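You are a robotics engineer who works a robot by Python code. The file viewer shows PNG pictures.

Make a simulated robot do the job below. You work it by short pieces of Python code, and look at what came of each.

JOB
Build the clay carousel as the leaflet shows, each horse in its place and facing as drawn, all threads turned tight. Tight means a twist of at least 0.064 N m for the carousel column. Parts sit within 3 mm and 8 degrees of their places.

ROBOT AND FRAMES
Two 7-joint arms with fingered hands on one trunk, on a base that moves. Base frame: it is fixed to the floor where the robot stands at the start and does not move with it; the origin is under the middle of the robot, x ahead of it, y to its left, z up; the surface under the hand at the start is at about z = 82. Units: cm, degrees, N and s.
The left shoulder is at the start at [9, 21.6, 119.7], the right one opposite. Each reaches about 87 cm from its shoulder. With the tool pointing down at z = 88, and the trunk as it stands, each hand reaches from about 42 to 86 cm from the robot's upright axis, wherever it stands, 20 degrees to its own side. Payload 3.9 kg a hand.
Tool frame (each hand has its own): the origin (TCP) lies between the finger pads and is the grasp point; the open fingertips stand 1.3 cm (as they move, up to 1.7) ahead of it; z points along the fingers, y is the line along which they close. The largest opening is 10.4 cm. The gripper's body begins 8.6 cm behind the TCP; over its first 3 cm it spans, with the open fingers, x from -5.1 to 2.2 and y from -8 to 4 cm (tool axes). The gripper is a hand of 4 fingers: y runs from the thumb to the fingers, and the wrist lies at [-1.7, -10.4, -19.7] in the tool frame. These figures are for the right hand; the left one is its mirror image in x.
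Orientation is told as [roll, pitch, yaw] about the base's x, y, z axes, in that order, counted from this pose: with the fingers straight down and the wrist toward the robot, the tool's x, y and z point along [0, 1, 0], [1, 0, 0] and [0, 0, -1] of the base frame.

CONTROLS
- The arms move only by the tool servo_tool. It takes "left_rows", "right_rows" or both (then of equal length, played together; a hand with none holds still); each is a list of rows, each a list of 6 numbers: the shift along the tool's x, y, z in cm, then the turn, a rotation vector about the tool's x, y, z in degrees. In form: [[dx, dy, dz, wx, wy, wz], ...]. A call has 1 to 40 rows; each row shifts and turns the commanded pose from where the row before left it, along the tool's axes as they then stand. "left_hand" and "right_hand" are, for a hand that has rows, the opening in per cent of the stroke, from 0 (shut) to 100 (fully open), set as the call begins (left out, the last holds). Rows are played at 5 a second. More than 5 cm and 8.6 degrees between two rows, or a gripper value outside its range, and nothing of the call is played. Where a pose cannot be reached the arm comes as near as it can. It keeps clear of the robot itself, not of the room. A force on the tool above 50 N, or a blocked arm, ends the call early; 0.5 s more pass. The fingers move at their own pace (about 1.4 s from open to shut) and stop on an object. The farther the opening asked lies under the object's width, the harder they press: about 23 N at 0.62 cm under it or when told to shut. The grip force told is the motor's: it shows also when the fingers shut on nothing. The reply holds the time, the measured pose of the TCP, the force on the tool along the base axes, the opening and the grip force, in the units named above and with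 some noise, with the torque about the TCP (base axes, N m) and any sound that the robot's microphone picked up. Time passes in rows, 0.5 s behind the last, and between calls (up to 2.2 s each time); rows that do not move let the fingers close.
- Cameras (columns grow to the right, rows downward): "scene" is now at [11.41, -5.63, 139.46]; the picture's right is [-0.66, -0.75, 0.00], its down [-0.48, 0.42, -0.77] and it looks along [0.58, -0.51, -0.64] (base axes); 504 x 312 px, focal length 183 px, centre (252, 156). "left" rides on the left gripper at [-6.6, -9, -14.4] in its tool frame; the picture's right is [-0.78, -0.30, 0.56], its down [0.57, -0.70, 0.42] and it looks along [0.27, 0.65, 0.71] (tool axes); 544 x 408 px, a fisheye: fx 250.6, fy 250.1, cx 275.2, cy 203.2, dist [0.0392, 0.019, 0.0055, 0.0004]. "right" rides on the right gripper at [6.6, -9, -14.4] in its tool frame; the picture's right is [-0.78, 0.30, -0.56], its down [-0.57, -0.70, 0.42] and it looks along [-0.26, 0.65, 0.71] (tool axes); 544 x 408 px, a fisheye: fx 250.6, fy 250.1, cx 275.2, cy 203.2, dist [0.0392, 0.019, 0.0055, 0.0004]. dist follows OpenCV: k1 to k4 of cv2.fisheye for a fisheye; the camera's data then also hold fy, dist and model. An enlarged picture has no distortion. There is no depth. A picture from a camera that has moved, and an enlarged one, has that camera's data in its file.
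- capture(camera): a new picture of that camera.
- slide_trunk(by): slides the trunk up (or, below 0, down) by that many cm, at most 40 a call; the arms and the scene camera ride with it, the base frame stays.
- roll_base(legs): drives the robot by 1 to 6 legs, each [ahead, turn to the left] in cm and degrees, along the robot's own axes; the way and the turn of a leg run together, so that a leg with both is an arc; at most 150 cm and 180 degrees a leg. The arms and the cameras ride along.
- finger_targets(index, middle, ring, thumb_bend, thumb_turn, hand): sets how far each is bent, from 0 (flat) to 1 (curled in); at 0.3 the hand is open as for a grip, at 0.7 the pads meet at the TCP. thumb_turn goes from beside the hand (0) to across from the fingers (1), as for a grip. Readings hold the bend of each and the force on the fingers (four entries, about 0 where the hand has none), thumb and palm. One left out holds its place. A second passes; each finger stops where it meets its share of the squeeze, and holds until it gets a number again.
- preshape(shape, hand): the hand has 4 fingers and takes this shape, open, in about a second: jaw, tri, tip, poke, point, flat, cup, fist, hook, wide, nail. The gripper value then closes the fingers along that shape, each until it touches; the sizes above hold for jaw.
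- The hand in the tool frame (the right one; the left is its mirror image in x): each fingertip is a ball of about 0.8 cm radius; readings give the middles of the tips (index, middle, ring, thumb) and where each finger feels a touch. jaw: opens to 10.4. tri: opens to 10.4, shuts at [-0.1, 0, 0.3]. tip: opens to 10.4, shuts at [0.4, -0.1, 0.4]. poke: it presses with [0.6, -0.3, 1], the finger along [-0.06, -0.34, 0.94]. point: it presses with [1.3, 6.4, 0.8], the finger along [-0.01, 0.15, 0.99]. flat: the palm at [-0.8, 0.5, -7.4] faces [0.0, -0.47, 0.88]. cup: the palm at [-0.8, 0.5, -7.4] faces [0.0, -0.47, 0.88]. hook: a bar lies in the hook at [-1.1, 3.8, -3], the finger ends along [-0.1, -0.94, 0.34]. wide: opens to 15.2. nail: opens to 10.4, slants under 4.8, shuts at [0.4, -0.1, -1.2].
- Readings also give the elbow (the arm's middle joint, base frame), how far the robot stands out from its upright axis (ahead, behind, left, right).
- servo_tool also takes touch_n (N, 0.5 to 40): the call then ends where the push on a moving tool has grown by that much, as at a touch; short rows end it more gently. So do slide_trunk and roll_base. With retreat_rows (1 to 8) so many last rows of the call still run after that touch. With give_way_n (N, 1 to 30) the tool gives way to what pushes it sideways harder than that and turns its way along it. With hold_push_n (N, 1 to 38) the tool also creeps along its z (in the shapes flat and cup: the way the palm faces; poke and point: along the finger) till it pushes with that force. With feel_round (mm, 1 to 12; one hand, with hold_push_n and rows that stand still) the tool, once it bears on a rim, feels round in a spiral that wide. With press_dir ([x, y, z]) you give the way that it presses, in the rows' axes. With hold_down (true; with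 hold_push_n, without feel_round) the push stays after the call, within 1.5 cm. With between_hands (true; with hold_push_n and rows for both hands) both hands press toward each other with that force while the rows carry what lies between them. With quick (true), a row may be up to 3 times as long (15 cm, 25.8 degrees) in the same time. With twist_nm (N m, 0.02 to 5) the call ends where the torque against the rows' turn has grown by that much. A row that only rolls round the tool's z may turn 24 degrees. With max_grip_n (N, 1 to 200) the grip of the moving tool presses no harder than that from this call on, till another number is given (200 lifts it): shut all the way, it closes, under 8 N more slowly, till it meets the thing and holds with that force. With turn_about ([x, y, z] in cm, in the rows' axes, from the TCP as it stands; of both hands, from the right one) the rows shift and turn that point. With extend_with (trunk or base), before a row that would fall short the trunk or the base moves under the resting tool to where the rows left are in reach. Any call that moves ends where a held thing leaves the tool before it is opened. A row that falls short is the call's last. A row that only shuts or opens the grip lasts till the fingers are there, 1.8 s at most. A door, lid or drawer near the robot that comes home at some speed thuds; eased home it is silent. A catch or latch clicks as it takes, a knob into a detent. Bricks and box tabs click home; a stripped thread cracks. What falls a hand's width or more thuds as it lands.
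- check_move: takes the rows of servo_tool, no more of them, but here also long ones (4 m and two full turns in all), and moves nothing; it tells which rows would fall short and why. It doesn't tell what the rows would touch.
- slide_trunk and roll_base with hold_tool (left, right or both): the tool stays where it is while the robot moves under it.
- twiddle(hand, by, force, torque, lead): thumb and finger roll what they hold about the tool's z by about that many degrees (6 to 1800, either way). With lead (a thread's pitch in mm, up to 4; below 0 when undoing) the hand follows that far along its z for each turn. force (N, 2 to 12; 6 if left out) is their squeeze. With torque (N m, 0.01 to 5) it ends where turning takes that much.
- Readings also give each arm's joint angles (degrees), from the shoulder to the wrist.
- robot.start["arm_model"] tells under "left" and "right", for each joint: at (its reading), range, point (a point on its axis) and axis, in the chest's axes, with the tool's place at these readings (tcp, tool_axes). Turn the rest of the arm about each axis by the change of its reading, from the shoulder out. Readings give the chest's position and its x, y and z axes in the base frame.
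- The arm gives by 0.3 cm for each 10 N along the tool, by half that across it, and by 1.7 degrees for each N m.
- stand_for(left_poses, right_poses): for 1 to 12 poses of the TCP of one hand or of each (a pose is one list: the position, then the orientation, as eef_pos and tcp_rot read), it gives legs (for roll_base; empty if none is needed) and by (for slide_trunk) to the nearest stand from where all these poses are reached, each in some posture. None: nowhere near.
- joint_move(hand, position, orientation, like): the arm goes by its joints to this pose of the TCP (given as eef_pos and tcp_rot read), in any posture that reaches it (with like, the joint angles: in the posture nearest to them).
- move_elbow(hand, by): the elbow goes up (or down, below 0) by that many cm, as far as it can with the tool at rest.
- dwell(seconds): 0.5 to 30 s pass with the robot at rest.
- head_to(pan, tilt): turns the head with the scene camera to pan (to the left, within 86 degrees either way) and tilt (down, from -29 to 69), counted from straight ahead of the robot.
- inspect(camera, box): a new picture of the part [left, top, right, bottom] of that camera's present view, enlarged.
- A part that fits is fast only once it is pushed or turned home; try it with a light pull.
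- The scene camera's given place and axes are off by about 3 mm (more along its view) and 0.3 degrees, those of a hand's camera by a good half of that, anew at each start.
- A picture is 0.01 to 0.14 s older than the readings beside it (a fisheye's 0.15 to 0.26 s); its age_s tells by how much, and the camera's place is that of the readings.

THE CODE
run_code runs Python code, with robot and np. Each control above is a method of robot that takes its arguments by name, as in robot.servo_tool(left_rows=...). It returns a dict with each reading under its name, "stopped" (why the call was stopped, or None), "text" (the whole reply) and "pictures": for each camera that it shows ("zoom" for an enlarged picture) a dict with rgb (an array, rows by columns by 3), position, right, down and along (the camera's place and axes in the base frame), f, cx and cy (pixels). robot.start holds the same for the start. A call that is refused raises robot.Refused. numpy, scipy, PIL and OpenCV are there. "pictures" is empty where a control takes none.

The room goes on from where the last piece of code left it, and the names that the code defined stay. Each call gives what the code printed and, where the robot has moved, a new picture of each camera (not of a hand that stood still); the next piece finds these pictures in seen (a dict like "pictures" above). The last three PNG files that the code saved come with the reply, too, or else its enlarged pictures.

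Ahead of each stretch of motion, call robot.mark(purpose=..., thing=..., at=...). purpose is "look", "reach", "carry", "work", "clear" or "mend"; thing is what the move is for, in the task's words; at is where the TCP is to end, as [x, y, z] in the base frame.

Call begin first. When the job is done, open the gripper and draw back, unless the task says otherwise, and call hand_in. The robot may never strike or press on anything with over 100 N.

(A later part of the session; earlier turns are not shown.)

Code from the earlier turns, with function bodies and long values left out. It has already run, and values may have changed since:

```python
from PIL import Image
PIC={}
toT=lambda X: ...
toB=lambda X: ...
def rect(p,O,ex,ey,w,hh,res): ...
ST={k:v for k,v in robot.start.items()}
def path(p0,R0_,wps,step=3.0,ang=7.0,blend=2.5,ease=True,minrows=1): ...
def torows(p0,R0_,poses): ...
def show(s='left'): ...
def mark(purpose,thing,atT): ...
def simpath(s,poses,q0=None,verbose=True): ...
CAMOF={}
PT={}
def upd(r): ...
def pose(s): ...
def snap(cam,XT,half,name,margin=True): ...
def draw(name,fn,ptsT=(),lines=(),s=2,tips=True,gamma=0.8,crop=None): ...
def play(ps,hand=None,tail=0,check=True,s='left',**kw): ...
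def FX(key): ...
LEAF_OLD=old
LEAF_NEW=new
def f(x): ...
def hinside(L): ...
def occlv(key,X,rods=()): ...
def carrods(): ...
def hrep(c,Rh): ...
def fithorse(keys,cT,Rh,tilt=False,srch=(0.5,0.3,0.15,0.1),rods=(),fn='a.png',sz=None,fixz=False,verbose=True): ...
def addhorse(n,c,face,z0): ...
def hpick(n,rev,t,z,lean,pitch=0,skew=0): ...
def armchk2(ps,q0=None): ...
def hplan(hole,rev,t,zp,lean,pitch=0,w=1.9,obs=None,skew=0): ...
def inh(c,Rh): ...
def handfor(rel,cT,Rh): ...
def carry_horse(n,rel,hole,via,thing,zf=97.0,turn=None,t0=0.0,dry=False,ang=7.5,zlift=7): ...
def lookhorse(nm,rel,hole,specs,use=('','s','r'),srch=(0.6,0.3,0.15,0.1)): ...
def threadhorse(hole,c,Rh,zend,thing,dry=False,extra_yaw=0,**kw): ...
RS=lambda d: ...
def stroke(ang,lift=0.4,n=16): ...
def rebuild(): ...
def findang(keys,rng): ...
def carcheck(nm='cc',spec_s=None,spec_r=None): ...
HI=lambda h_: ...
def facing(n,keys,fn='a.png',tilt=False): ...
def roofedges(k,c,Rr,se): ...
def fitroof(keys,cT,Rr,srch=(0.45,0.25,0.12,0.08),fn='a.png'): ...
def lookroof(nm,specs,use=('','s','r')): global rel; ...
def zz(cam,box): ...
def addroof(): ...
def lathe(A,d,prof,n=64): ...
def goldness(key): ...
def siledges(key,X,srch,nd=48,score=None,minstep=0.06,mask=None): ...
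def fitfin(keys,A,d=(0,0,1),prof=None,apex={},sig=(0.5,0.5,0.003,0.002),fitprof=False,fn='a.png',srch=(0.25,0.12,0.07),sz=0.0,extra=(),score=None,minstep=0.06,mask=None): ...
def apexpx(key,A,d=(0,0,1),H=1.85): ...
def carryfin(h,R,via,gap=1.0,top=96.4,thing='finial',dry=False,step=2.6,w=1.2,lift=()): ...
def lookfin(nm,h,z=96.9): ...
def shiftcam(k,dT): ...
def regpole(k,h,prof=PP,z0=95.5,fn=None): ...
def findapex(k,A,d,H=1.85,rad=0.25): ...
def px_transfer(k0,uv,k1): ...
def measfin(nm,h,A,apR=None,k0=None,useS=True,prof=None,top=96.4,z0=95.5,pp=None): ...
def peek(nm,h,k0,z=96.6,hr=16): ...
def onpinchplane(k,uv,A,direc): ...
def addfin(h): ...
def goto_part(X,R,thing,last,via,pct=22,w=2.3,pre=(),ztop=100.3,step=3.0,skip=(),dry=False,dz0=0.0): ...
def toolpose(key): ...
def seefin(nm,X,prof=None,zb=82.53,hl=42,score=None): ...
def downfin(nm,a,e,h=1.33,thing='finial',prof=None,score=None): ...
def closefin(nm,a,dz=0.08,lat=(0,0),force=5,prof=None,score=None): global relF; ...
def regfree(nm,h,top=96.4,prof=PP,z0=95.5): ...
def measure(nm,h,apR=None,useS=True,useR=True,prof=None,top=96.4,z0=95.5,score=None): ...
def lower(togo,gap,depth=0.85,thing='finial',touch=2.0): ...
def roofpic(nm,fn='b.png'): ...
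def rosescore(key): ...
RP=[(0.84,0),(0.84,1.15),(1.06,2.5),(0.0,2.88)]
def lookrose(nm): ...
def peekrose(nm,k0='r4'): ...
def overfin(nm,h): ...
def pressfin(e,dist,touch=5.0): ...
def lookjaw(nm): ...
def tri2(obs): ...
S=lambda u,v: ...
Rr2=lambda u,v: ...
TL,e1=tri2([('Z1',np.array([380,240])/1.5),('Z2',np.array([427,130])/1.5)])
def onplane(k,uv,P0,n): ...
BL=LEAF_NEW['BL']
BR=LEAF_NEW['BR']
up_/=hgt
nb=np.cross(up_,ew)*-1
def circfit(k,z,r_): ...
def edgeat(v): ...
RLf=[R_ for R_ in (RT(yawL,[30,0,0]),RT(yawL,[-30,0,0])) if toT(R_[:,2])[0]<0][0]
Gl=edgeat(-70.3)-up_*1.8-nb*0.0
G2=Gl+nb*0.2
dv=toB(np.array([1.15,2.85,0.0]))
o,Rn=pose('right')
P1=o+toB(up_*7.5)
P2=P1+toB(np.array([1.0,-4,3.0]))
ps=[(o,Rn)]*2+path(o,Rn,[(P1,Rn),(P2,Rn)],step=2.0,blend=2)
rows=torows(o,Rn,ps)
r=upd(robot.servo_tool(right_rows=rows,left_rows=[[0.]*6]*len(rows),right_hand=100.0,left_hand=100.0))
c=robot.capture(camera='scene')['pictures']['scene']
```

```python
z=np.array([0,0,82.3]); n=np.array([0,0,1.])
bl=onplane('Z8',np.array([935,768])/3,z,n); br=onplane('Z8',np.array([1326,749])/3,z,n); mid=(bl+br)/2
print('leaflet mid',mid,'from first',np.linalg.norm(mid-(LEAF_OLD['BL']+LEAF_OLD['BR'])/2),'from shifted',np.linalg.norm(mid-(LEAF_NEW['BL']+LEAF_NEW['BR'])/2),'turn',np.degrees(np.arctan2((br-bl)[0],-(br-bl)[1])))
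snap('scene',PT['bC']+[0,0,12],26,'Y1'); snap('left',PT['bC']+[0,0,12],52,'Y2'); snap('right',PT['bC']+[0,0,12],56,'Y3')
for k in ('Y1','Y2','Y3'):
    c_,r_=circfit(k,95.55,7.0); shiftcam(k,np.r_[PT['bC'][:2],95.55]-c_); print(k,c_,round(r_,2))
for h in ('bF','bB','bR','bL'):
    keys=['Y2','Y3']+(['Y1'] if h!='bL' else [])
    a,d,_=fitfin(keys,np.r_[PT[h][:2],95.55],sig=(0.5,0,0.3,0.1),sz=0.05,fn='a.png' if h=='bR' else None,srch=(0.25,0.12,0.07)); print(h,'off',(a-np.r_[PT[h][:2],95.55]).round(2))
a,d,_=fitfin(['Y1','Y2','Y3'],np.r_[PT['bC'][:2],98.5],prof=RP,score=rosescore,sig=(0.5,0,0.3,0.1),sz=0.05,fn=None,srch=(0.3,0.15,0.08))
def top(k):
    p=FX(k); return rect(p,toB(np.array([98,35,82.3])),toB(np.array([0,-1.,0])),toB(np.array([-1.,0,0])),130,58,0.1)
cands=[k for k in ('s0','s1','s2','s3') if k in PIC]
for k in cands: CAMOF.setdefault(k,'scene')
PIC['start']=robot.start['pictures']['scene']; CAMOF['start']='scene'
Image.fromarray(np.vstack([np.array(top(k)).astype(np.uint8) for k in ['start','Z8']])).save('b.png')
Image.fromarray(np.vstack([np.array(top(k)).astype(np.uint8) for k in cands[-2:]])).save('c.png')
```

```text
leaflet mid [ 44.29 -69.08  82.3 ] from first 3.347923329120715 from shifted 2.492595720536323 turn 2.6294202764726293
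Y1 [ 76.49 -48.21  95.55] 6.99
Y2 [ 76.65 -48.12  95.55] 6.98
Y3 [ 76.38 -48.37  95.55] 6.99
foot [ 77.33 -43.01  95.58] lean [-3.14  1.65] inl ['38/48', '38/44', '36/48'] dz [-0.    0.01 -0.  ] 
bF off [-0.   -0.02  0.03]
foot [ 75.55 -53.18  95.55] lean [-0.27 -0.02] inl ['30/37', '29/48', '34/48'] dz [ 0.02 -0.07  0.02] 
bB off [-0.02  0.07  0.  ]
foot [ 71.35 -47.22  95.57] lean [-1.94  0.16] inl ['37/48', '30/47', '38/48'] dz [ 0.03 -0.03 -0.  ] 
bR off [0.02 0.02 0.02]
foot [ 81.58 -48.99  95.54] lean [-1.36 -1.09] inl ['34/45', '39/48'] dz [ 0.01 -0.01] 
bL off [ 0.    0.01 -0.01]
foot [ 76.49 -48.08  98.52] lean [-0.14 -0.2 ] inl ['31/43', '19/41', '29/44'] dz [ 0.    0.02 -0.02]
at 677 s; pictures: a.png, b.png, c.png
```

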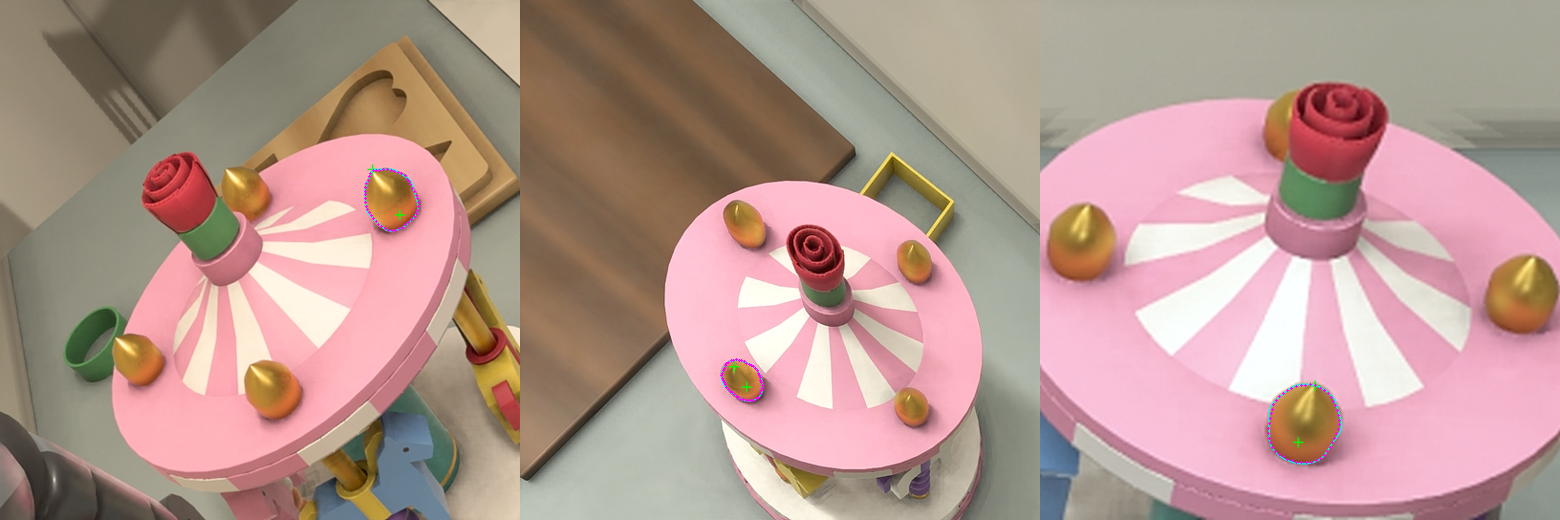

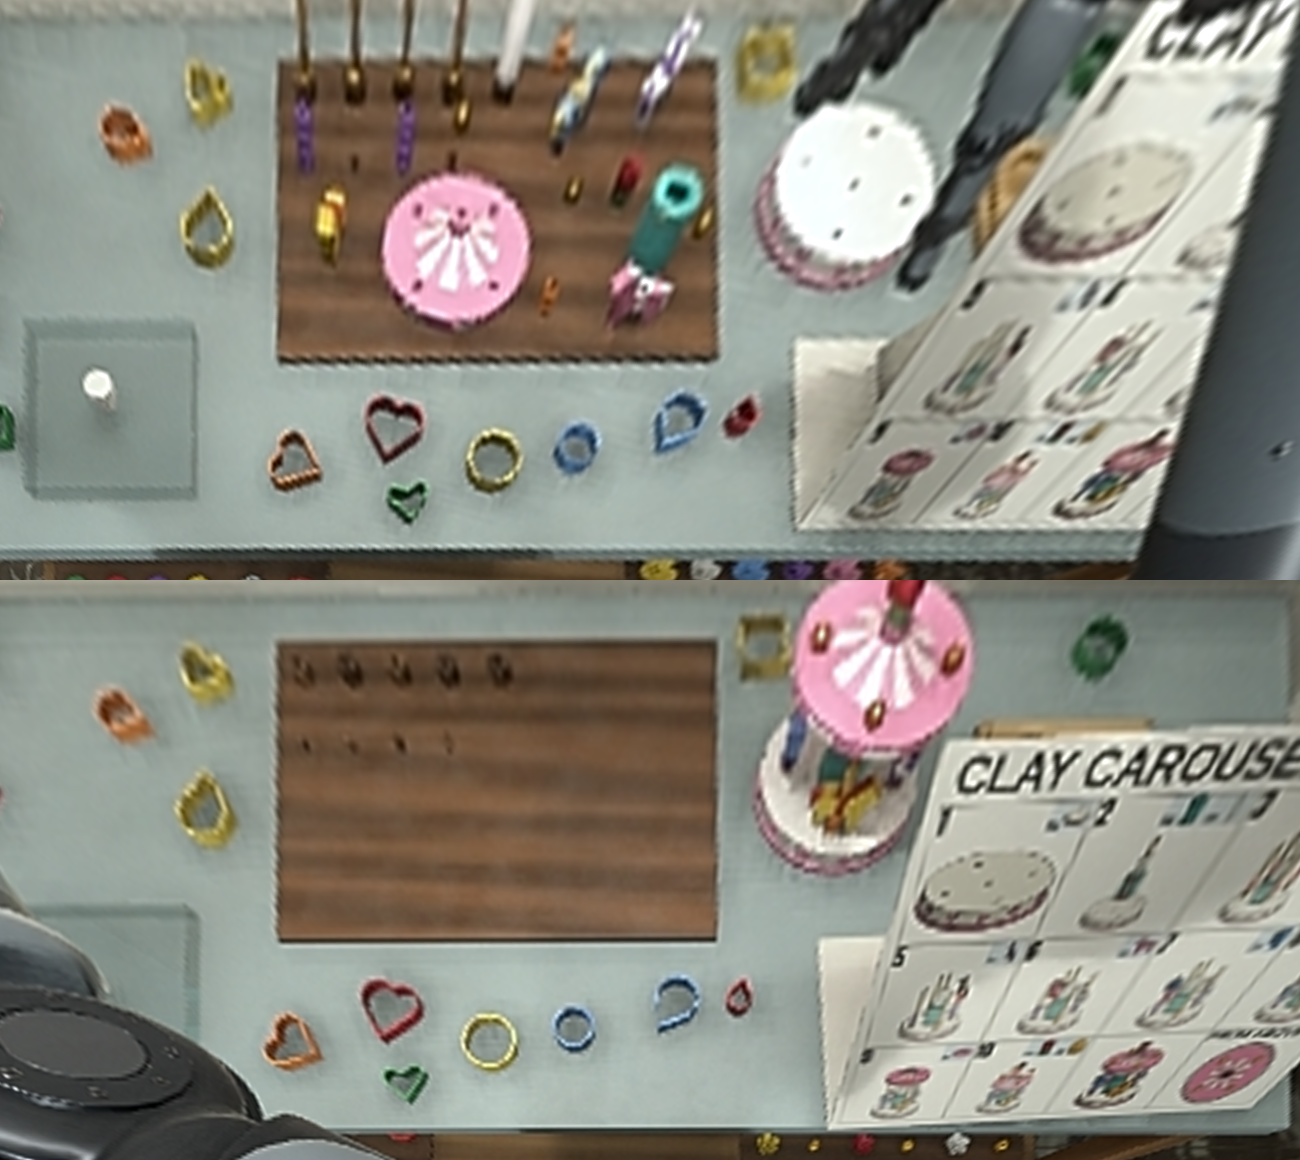

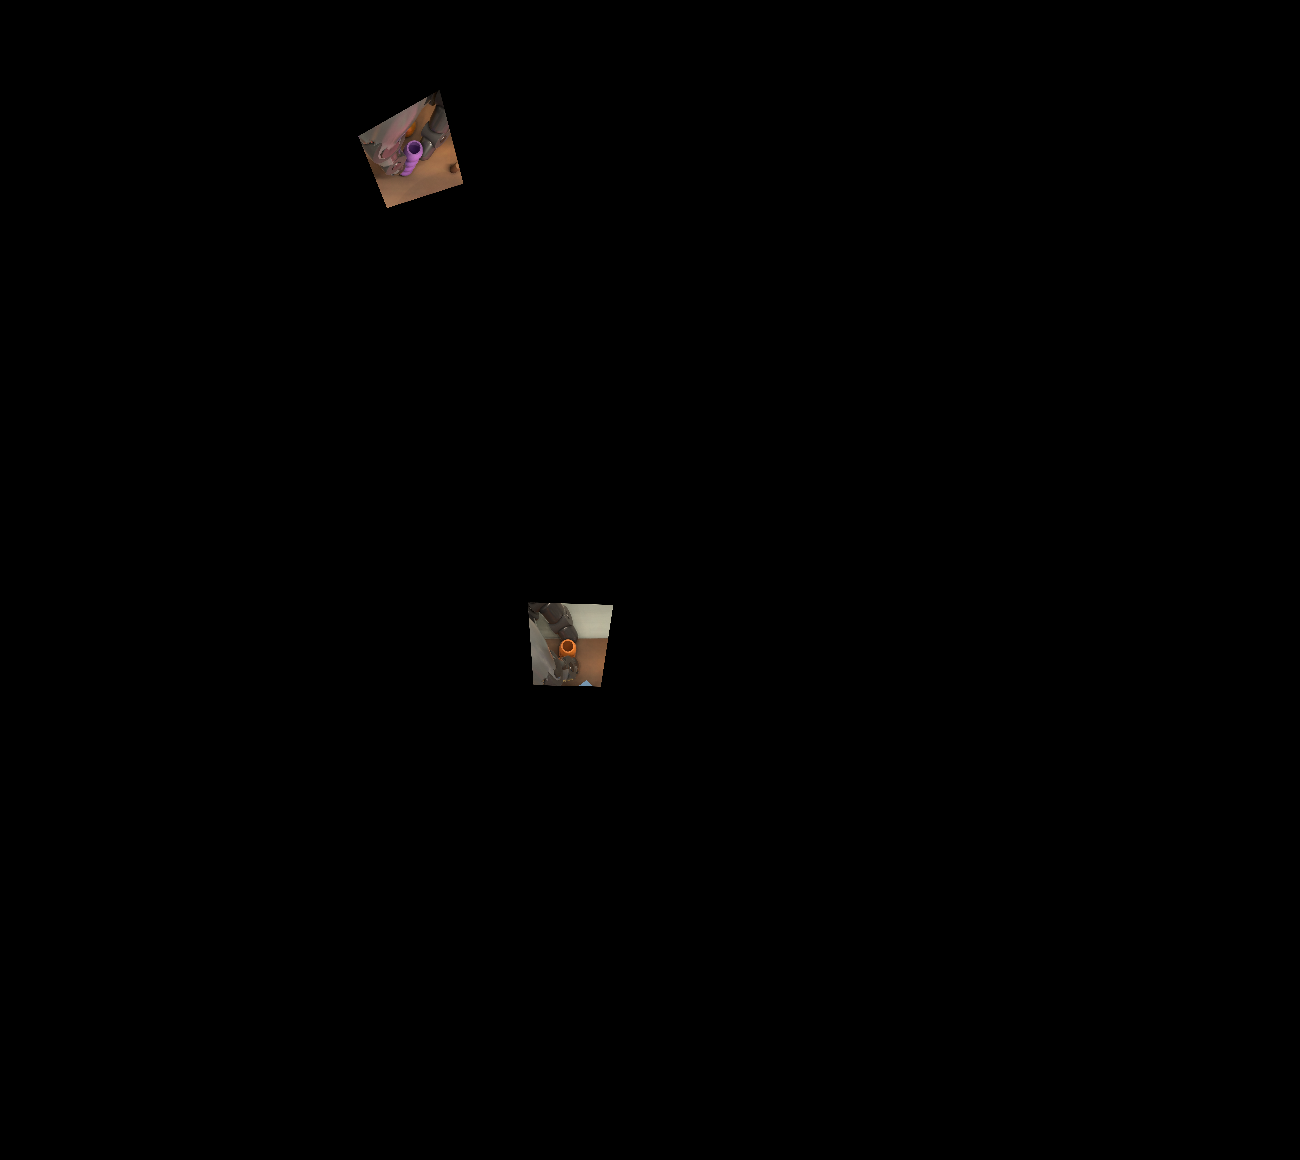

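Request:
hand_in()

```text
Handed in.
```

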